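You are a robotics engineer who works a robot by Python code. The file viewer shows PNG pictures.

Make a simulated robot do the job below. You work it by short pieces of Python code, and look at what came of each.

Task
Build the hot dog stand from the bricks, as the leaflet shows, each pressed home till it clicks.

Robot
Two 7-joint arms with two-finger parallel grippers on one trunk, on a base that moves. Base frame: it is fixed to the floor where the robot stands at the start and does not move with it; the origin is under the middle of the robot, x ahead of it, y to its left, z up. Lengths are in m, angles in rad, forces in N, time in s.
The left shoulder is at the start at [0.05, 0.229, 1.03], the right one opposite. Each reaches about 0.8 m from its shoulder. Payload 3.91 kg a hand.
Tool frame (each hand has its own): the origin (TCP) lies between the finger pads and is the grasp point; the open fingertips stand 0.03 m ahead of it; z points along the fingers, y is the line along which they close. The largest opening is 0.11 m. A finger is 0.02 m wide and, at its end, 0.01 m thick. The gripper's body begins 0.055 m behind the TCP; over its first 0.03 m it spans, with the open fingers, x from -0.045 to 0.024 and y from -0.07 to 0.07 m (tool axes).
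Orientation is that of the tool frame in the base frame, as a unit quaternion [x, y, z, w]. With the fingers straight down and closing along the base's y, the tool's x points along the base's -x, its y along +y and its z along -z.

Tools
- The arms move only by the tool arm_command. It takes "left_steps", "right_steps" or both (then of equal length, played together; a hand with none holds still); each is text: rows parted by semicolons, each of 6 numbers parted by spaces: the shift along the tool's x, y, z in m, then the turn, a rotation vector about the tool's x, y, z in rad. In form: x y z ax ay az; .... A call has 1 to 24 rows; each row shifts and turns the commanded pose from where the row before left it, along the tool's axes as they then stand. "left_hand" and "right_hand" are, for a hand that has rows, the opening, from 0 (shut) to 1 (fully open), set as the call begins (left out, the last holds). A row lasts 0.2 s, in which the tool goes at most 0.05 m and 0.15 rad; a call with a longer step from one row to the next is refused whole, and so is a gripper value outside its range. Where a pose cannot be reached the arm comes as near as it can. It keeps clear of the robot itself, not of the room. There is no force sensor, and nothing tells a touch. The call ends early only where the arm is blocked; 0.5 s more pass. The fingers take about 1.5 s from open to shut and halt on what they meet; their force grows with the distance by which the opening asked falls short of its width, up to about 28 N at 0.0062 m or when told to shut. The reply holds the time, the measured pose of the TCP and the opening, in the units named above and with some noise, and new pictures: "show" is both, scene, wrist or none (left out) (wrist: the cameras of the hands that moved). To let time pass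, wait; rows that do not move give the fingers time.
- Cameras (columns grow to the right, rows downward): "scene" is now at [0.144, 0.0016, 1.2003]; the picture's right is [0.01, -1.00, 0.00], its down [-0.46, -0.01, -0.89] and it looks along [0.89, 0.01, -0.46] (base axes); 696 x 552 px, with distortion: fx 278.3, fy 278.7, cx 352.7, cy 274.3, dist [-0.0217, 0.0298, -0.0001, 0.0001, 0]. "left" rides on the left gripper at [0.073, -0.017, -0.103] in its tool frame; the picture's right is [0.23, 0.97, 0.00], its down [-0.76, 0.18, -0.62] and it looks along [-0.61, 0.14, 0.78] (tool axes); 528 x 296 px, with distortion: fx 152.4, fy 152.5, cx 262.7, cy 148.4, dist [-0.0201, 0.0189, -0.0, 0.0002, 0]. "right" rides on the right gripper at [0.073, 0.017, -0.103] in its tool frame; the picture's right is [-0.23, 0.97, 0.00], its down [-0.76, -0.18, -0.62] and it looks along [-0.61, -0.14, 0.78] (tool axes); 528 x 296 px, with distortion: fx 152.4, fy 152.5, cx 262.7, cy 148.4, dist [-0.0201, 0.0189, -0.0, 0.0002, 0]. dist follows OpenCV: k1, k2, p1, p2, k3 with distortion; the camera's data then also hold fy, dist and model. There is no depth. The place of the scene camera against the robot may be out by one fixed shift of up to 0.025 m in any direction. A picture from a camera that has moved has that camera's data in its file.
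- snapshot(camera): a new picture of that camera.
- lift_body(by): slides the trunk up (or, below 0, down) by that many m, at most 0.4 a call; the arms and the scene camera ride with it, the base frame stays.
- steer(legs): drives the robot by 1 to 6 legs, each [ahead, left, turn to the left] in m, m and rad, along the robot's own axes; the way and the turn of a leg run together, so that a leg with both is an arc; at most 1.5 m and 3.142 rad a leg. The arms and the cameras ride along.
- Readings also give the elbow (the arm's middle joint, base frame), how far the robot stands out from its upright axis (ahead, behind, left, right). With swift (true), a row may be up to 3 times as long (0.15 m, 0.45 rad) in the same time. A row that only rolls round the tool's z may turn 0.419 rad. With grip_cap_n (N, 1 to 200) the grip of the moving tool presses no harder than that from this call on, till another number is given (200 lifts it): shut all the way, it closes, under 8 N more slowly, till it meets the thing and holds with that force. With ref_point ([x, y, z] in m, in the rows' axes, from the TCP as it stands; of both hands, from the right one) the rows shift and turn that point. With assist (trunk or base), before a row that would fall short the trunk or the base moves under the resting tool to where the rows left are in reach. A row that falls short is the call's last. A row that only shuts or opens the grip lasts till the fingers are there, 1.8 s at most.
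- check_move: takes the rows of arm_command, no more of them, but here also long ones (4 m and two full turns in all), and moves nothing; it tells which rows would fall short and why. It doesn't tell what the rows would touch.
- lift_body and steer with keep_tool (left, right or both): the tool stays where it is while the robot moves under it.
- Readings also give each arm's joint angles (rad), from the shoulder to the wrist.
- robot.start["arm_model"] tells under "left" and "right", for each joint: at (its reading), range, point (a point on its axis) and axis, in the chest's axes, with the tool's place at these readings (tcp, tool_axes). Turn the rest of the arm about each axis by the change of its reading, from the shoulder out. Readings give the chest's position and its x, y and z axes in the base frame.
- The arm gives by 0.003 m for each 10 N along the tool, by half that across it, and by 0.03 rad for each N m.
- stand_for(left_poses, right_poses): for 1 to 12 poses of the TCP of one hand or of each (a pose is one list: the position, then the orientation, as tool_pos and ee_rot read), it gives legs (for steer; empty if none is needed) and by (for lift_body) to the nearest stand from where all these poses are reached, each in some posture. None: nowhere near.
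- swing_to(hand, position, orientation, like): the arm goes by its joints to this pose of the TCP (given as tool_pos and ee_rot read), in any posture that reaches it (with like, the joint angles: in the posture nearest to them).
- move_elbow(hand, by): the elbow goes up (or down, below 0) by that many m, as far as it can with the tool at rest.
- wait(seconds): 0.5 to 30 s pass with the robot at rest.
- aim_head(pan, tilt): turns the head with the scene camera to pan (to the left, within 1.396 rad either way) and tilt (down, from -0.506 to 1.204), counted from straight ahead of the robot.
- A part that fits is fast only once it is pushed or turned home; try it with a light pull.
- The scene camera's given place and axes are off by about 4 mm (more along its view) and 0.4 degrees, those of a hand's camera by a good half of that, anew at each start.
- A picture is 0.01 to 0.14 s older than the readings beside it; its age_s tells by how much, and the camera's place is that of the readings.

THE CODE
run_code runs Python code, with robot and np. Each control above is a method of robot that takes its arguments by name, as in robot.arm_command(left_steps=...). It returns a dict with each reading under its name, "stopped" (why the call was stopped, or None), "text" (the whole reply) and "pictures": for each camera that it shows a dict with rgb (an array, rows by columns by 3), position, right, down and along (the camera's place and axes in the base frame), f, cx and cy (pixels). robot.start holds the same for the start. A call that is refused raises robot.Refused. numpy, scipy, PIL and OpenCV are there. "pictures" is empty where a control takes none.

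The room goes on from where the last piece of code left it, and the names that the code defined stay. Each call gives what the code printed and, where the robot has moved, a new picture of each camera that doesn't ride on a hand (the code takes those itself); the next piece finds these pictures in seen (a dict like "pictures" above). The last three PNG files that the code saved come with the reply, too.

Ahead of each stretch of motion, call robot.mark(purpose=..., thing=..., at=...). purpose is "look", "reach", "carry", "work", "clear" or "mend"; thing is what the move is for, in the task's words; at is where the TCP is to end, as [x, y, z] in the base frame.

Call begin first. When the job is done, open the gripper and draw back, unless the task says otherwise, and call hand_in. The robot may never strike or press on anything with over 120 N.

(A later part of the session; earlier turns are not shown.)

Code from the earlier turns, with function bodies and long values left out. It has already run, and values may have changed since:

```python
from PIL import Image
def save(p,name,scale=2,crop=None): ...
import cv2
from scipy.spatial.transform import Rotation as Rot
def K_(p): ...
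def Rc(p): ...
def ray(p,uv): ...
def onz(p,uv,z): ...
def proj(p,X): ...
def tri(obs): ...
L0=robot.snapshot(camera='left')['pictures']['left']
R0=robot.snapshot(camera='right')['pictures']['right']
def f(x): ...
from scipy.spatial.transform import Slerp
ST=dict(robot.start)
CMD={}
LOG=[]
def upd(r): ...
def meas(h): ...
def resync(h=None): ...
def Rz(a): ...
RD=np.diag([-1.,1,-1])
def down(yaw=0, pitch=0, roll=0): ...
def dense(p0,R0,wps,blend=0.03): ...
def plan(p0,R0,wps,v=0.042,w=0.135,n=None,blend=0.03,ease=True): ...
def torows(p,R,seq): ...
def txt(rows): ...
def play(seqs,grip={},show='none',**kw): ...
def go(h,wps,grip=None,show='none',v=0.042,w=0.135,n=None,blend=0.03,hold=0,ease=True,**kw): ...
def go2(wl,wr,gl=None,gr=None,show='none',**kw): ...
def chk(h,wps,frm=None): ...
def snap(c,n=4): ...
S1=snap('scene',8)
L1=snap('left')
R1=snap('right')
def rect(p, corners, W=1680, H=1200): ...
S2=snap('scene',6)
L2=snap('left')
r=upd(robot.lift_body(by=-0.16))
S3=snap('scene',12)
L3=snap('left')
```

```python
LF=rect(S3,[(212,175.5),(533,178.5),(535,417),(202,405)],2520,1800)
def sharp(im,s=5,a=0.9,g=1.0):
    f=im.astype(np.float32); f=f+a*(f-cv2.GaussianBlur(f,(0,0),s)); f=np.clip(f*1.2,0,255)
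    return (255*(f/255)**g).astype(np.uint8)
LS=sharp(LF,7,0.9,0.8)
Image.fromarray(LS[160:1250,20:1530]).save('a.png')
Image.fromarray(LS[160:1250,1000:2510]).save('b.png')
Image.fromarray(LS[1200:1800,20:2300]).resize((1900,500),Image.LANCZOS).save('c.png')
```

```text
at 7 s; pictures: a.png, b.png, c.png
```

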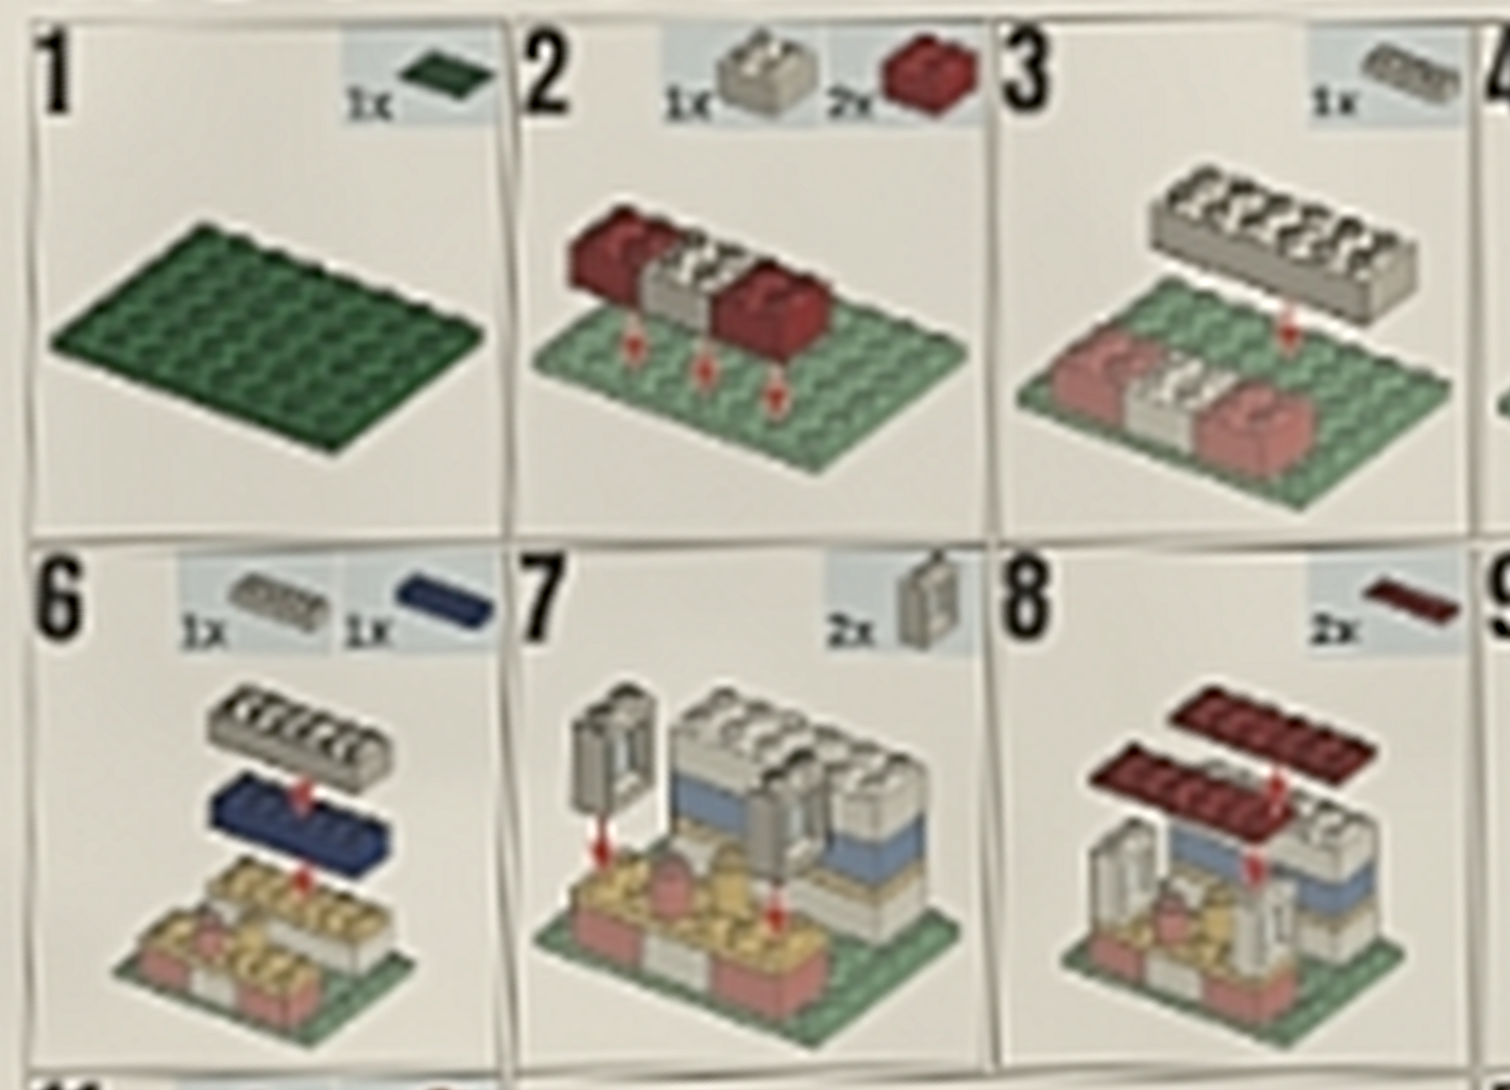

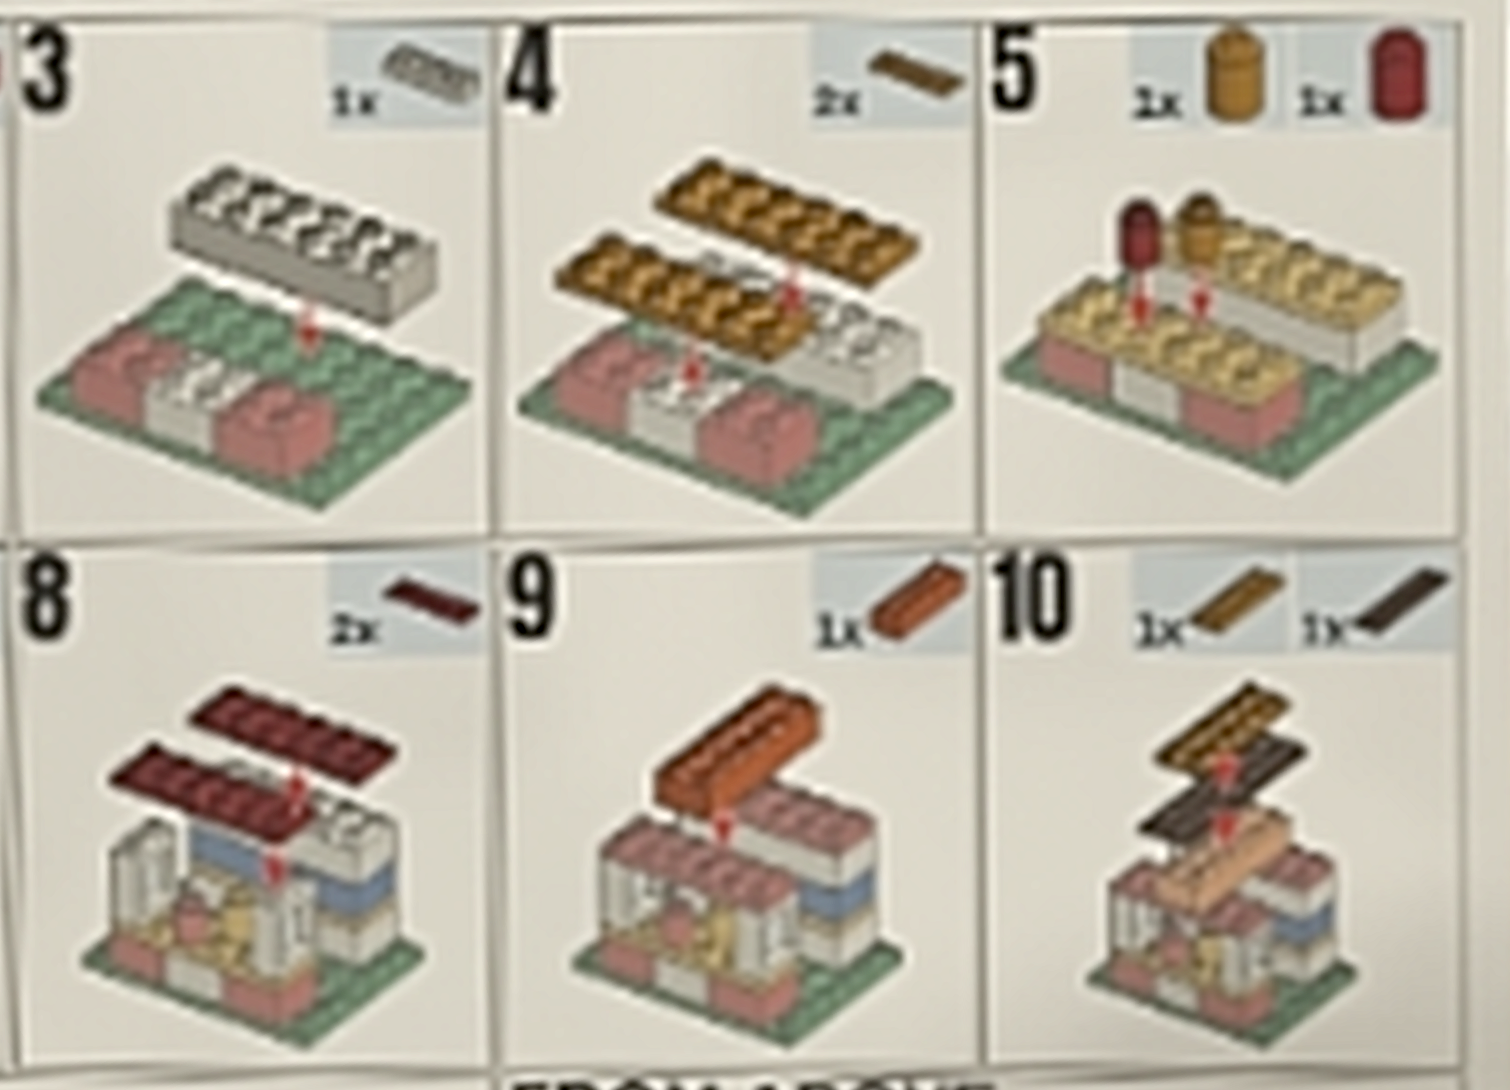

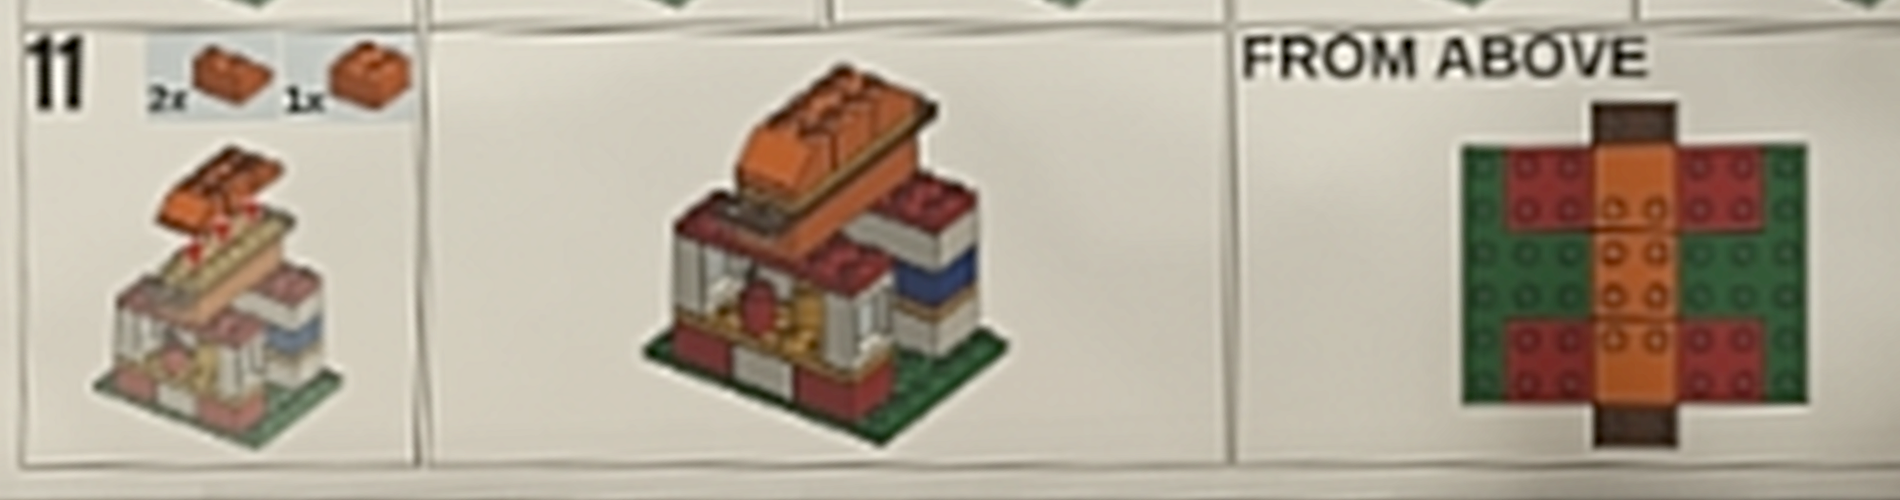

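```python
robot.mark(purpose='look',thing='bricks on the table',at=[0.506,-0.488,1.13])
r=upd(robot.lift_body(by=0.21)); resync()
r=upd(robot.aim_head(pan=0.0,tilt=1.1)); print(r['text'])
S4=snap('scene',6);L4=snap('left');R4=snap('right')
print(S4['position'],S4['along'])
save(L4,'left.png');save(R4,'right.png')
import shutil; print(shutil.which('gcc'),shutil.which('cc'),shutil.which('g++'))
try:
    import numba; print('numba')
except Exception as e: print(e)
```

```text
time: 11.6
left_tool_pos: [0.7399, 0.2556, 1.1305]
left_ee_rot: [0.138, 0.99, -0.001, 0.0]
left_opening: 0.11
left_joint angles: [-0.204, 2.168, 0.55, 1.684, 2.196, -1.759, 0.403]
left_elbow: [0.5044, 0.4284, 1.2521]
right_tool_pos: [0.5058, -0.488, 1.131]
right_ee_rot: [0.14, 0.99, 0.0, 0.001]
right_opening: 0.11
right_joint angles: [2.646, 1.215, -2.082, 1.716, -1.143, 2.023, -2.635]
right_elbow: [0.2414, -0.529, 1.1799]
trunk travel left (down, up): [-0.299, 0.204]
robot x, y, heading: [0.2733, -0.0049, -0.279]
stands out: [0.424, 0.295, 0.551, 0.579]
chest position: [0.271, -0.0046, 1.0768]
chest axes: [[0.9612, -0.2758, 0.0], [0.2758, 0.9612, 0.0], [0.0, 0.0, 1.0]]
head pan, tilt: [0.002, 1.101]
[ 0.3704 -0.0334  1.1861] [ 0.4357 -0.1245 -0.8914]
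None None None
No module named 'numba'
at 12 s; pictures: scene, left.png, right.png
```

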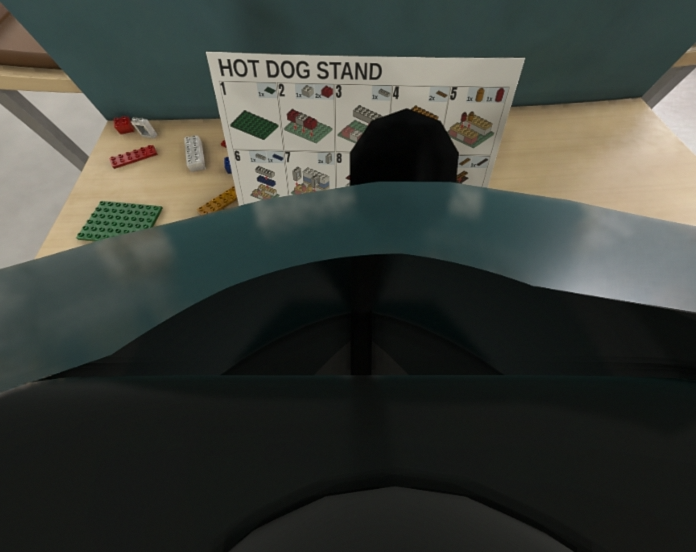

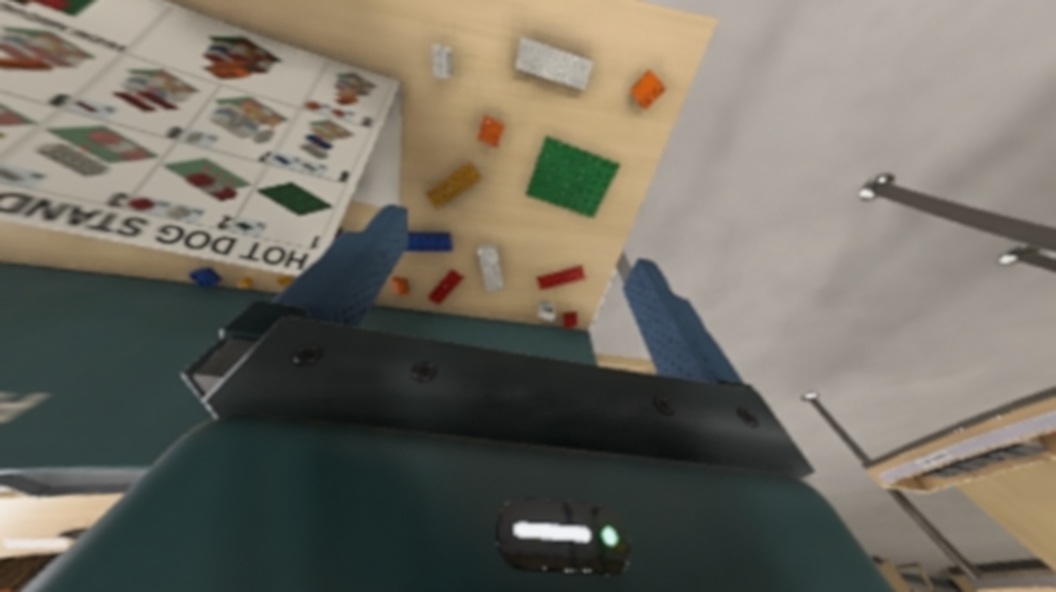

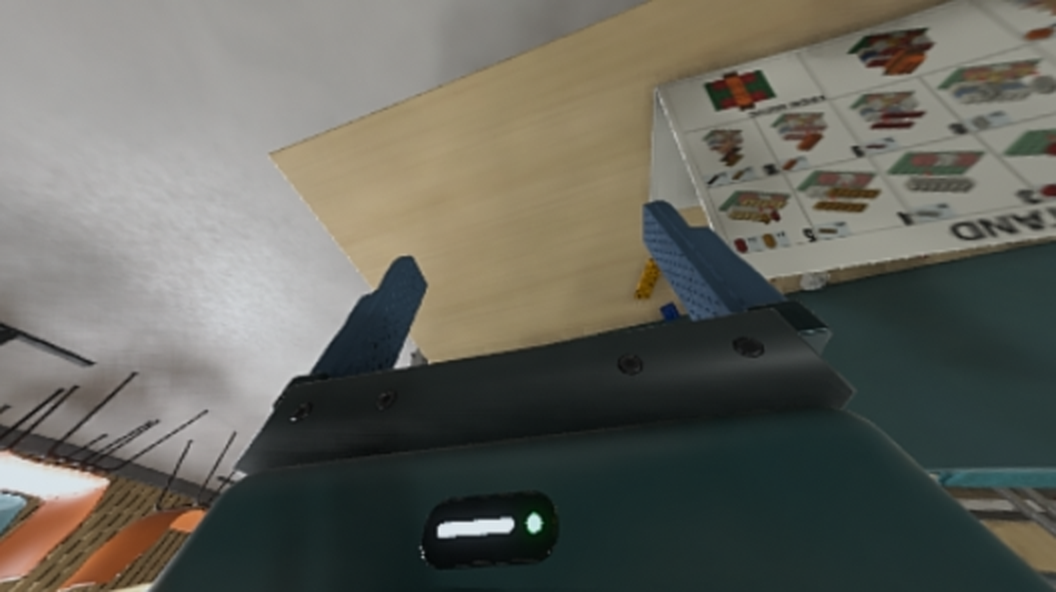

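```python
# table frame from several views
for nm,obs in dict(FL=[(L4,(358.5,9)),(L2,(369.5,7)),(R0,(527,104.5)),(L0,(295.5,143.5)),(L1,(277,143.5))],FR=[(R4,(135,77)),(R1,(116,98))],LBL=[(L4,(200,41)),(L2,(194,42.5)),(L3,(160,50)),(R1,(421,129))],LBR=[(R4,(328,44)),(R1,(302,121.5))]).items():
    print(nm,tri(obs))
def topview(p,x0,x1,y0,y1,res=0.001,z=0.72,T=None):
    U,N=np.meshgrid(np.arange(x0,x1,res),np.arange(y1,y0,-res))
    X=T2W(np.c_[U.ravel(),N.ravel()],z)
    uv=proj(p,X); c=(X-p['position'])@Rc(p)
    bad=(c[:,2]<0.02)|(np.abs(c[:,0]/c[:,2])>1.9)|(np.abs(c[:,1]/c[:,2])>1.2)
    uv[bad]=-10
    uv=uv.reshape(*U.shape,2).astype(np.float32)
    return cv2.remap(p['rgb'],uv[...,0],uv[...,1],cv2.INTER_CUBIC)
```

```text
FL (array([0.6407, 0.5013, 0.7092]), [array([-0.7702, -1.1213]), array([-0.215 , -0.6219]), array([-3.2193,  1.9725]), array([ 0.5241, -1.0699]), array([0.8346, 1.2271])])
FR (array([ 0.35  , -0.8722,  0.7104]), [array([ 0.1752, -0.039 ]), array([-0.1859, -0.013 ])])
LBL (array([0.6846, 0.0879, 0.7272]), [array([-0.0476, -0.4545]), array([ 0.5729, -0.0172]), array([-0.5873, -0.4   ]), array([-0.4306,  0.4737])])
LBR (array([ 0.56  , -0.312 ,  0.7231]), [array([ 0.1657, -0.0453]), array([-0.1296, -0.0241])])
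at 12 s; pictures: none, as the robot has not moved
```

```python
ZT=0.72
C0=onz(L4,(358.5,9),ZT);C1=onz(R4,(135,77),ZT);print(C0,C1,np.linalg.norm(C1-C0))
eu=(C1-C0)/np.linalg.norm(C1-C0);en=np.array([-eu[1],eu[0],0]);TH=np.arctan2(en[1],en[0]);print(TH)
def T2W(un,z=None):
    un=np.asarray(un,float); X=C0+un[...,:1]*eu+un[...,1:2]*en; X[...,2]=ZT if z is None else z; return X
def W2T(X): X=np.asarray(X,float); d=X[...,:2]-C0[:2]; return np.stack([d@eu[:2],d@en[:2]],-1)
def grid(im,x0,y1,res,step=0.1):
    im=im.copy()
    for u in np.arange(np.ceil(x0/step)*step,x0+im.shape[1]*res,step):
        x=int((u-x0)/res);cv2.line(im,(x,0),(x,12),(0,0,0),1);cv2.putText(im,'%.2f'%u,(x+2,22),0,0.45,(0,0,0),1)
    for n in np.arange(np.floor(y1/step)*step,y1-im.shape[0]*res,-step):
        y=int((y1-n)/res);cv2.line(im,(0,y),(12,y),(0,0,0),1);cv2.putText(im,'%.2f'%n,(14,y+4),0,0.45,(0,0,0),1)
    return im
a=grid(topview(L4,-0.05,1.05,-0.03,0.62,0.001,0.73),-0.05,0.62,0.001)
b=grid(topview(R4,-0.05,1.05,-0.03,0.62,0.001,0.73),-0.05,0.62,0.001)
Image.fromarray(np.vstack([a,b])).save('a.png')
print(W2T([0.2733,-0.0049]),W2T(ST['left_tool_pos']),W2T(ST['right_tool_pos']))
print(tri([(S2,(80,198)),(S1,(252,176)),(S3,(36,113))]))
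print(tri([(S2,(235,280)),(S1,(342,224.5)),(S3,(212,175.5)),(L4,(154,137))]))
```

```text
[0.6433 0.499  0.72  ] [ 0.3515 -0.865   0.72  ] 1.3948695315446429
-0.21081914790069758
[ 0.5702 -0.2564] [0.2178 0.1453] [0.9939 0.072 ]
(array([1.1722, 0.3731, 1.0621]), [array([0.9524, 1.5673]), array([-0.2788, -1.0677]), array([0.0404, 0.1344])])
(array([0.824 , 0.0364, 0.9897]), [array([-0.8116,  2.2742]), array([0.5932, 0.0455]), array([-1.8035,  0.3241]), array([-1.5324,  1.9134])])
at 12 s; pictures: a.png
```

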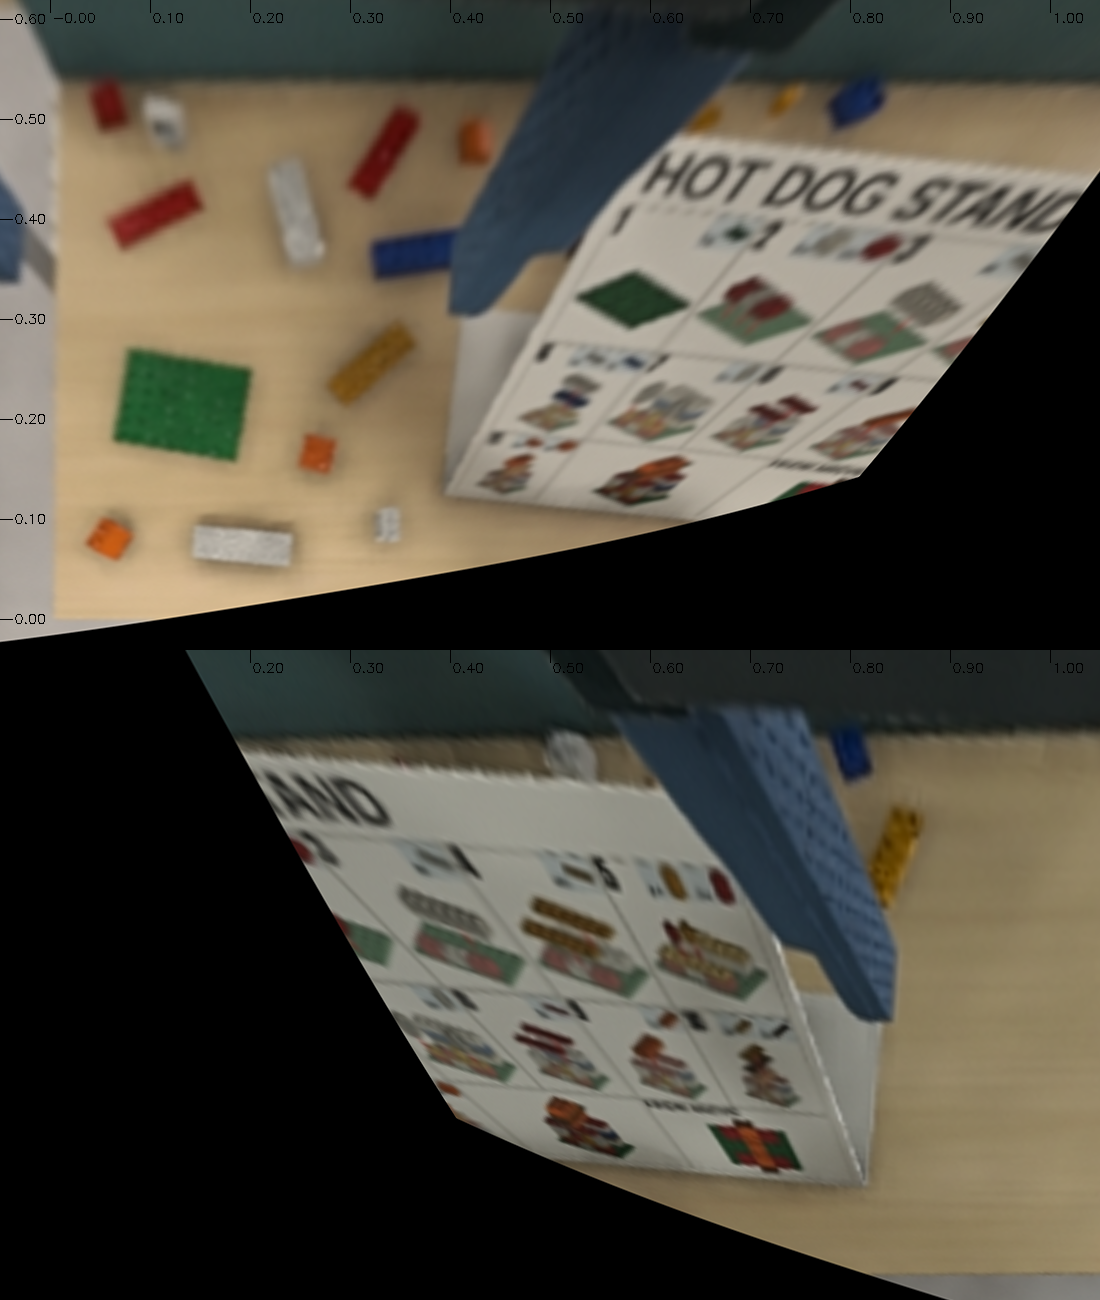

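```python
AM=robot.start['arm_model']
def rodr(a,t):
    K=np.array([[0,-a[2],a[1]],[a[2],0,-a[0]],[-a[1],a[0],0]]);return np.eye(3)+np.sin(t)*K+(1-np.cos(t))*K@K
def fk(h,q,chest=None):
    m=AM[h];R=np.eye(3);t=np.zeros(3);pts=[];axs=[]
    for i in range(7):
        a=np.array(m['axis'][i]);a=a/np.linalg.norm(a);p=np.array(m['point'][i])
        pts.append(R@p+t);axs.append(R@a)
        Q=rodr(a,q[i]-m['at'][i]); t=t+R@(p-Q@p);R=R@Q
    p=R@np.array(m['tcp'])+t;Rt=R@np.array(m['tool_axes']).T
    pts=np.array(pts);axs=np.array(axs)
    if chest is not None:
        c,Rch=chest;p=Rch@p+c;Rt=Rch@Rt;pts=pts@Rch.T+c;axs=axs@Rch.T
    return p,Rt,pts,axs
def chest(): return np.array(ST['chest position']),np.array(ST['chest axes']).T
p,R,pts,axs=fk('right',ST['right_joint angles'],chest());print(p,ST['right_tool_pos'],pts,ST['right_elbow'])
print(np.linalg.norm(pts[3]-pts[1]),np.linalg.norm(pts[5]-pts[3]),np.linalg.norm(p-pts[5]))
def qq(R): return Rot.from_matrix(R).as_quat().tolist()
def stand(un,z,h,pitch=0):
    r=robot.stand_for(right_poses=[T2W(un,z).tolist()+qq(down(TH+h,pitch))]); return r
for un in [(0.52,0.51),(0.52,0.65),(0.52,0.8),(0.057,0.51),(0.84,0.41)]:
    r=stand(un,0.76,0); print(un,r['text'])
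```

```text
[ 0.506  -0.4886  1.13  ] [0.5058, -0.488, 1.131] [[ 0.2737 -0.1766  1.0768]
 [ 0.2559 -0.2385  1.0768]
 [ 0.2466 -0.3265  1.1053]
 [ 0.2425 -0.5307  1.1814]
 [ 0.3271 -0.5298  1.2309]
 [ 0.5059 -0.4886  1.32  ]
 [ 0.506  -0.4886  1.265 ]] [0.2414, -0.529, 1.1799]
0.31062292411647496 0.300642885910248 0.18999999832533157
(0.52, 0.51) legs: [[0.075, -0.075, 0.0], [0.0, 0.0, 1.571]]
by: -0.1
(0.52, 0.65) legs: None
by: None
(0.52, 0.8) legs: None
by: None
(0.057, 0.51) legs: [[0.225, 0.9, 0.0]]
by: 0.0
(0.84, 0.41) legs: [[0.075, 0.0, 0.0], [0.0, 0.0, 0.524]]
by: -0.1
at 12 s; pictures: scene
```

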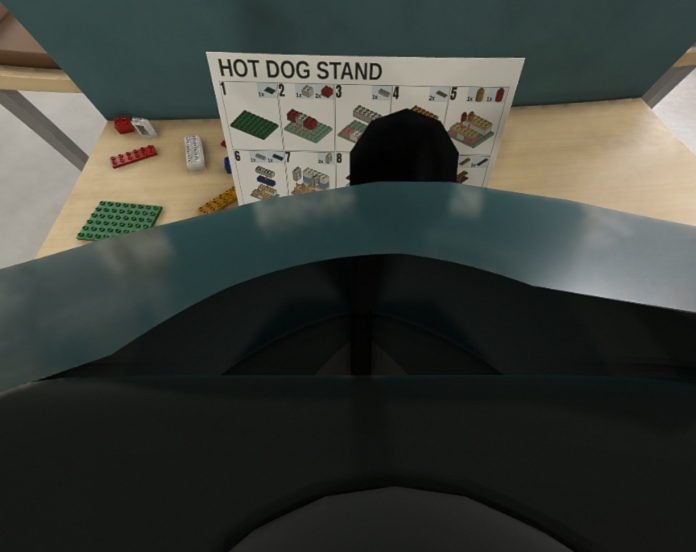

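```python
def standpose(r):
    if r.get('legs') is None: return None
    x,y,th=ST['robot x, y, heading']
    for a,l,w in r['legs']:
        s=np.sinc(w/2/np.pi); d=Rz(th+w/2)[:2,:2]@np.array([a,l])*s; x+=d[0];y+=d[1];th+=w
    return np.round(W2T([x,y]),3),round(np.degrees(th-TH)),r['by']
def PZ(un,z,h,pitch=0): return T2W(un,z).tolist()+qq(down(TH+np.radians(h),np.radians(pitch)))
for ps in [[PZ((0.13,0.215),0.76,-99),PZ((0.057,0.51),0.76,0,20),PZ((0.73,0.51),0.76,0,20),PZ((0.84,0.41),0.76,0)],
           [PZ((0.13,0.215),0.76,-99),PZ((0.057,0.51),0.76,0,20),PZ((0.52,0.51),0.76,0,20)],
           [PZ((0.13,0.215),0.76,-99),PZ((0.73,0.51),0.76,0,20),PZ((0.84,0.41),0.76,0)],
           [PZ((0.52,0.55),0.76,0)],[PZ((0.52,0.58),0.76,0)],[PZ((0.52,0.61),0.76,0)],[PZ((0.3,0.58),0.76,0)],[PZ((0.3,0.55),0.76,0)]]:
    print(standpose(robot.stand_for(right_poses=ps)))
```

```text
None
(array([ 0.271, -0.236]), 56, -0.1)
(array([ 0.65 , -0.187]), 86, -0.1)
(array([ 0.65 , -0.187]), 86, -0.1)
(array([ 0.65 , -0.187]), 86, -0.1)
(array([ 0.65 , -0.187]), 86, -0.1)
(array([-0.297,  0.254]), -4, 0.0)
(array([-0.297,  0.254]), -4, 0.0)
at 12 s; pictures: scene
```

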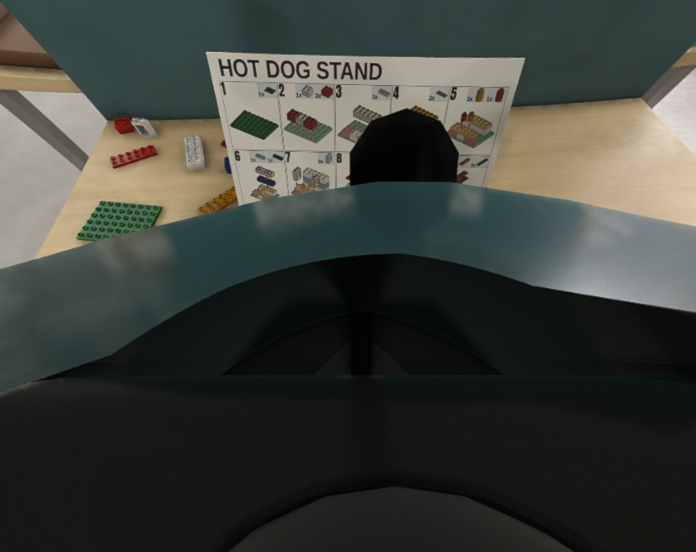

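```python
r=upd(robot.aim_head(pan=0.0,tilt=0.55))
print(onz(S3,[(353,470)],0.735),onz(S3,[(336,447),(361,441),(369,462),(342,468)],0.739))
pa=np.array([0.553,-0.080,0.81]); Ra=down(TH+np.radians(-82))
wps=[(np.array([0.52,-0.16,0.90]),down(TH+np.radians(-70))),(pa,Ra)]
chk('right',wps)
robot.mark(purpose='reach',thing='red 2x2 brick',at=[0.553,-0.080,0.757])
r=go('right',wps,grip=0.06,blend=0.06); print(r['text'])
R5=snap('right',6); save(R5,'right.png',3)
```

```text
[ 0.5634 -0.0853  0.735 ] [[ 0.5881 -0.073   0.739 ]
 [ 0.5873 -0.1009  0.739 ]
 [ 0.5643 -0.1026  0.739 ]
 [ 0.5661 -0.0745  0.739 ]]
every row is in reach
right at [ 0.5519 -0.0808  0.8085] err mm [-1.1 -0.8 -1.5] rot mrad [0. 0. 2.] open 0.0596 t 16.3
time: 16.3
left_tool_pos: [0.7398, 0.2556, 1.1307]
left_ee_rot: [0.138, 0.99, -0.001, 0.0]
left_opening: 0.11
left_joint angles: [-0.206, 2.162, 0.548, 1.691, 2.19, -1.754, 0.407]
left_elbow: [0.5053, 0.4279, 1.2536]
right_tool_pos: [0.5519, -0.0808, 0.8085]
right_ee_rot: [0.731, 0.682, 0.0, 0.0]
right_opening: 0.0596
right_joint angles: [2.026, -0.01, -2.229, 2.07, -1.4, 0.803, 0.073]
right_elbow: [0.5356, -0.2979, 1.207]
right joints allow a turn about the tool's z of: [2.967, -2.967]
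trunk travel left (down, up): [-0.299, 0.204]
robot x, y, heading: [0.2733, -0.0049, -0.279]
stands out: [0.424, 0.295, 0.552, 0.295]
chest position: [0.2705, -0.0055, 1.0806]
chest axes: [[0.9612, -0.2759, 0.0], [0.2759, 0.9612, 0.0001], [-0.0001, 0.0, 1.0]]
head pan, tilt: [0.002, 0.552]
at 16 s; pictures: scene, right.png
```

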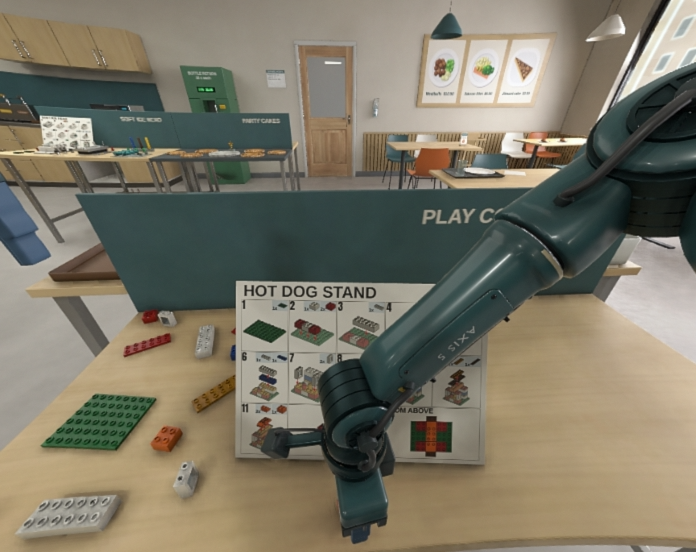

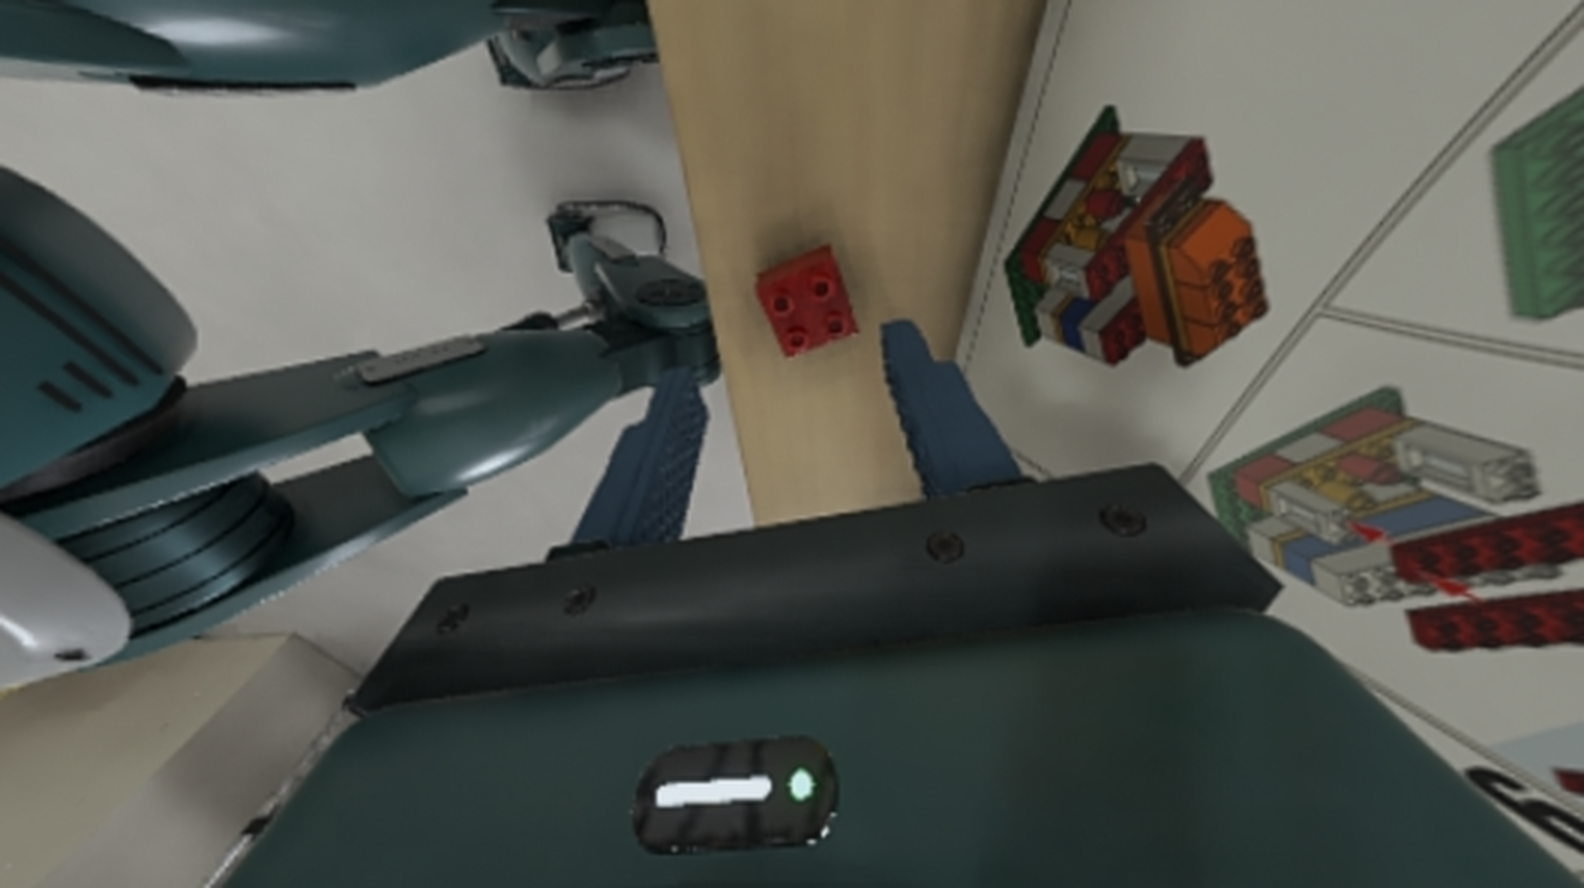

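```python
R5=snap('right',16)
save(R5,'a.png',10,(205,70,330,150))
save(R5,'b.png',7,(325,25,528,225))
S5=snap('scene',12)
def crops(lst,sc):
    ims=[np.array(Image.fromarray(p['rgb']).crop(c).resize((int((c[2]-c[0])*sc),int((c[3]-c[1])*sc)),Image.LANCZOS)) for p,c in lst]
    H=max(i.shape[0] for i in ims); return np.hstack([np.pad(i,((0,H-i.shape[0]),(0,4),(0,0))) for i in ims])
Image.fromarray(crops([(S3,(80,360,170,460)),(S2,(140,430,200,530))],10)).save('c.png')
```

```text
at 16 s; pictures: a.png, b.png, c.png
```

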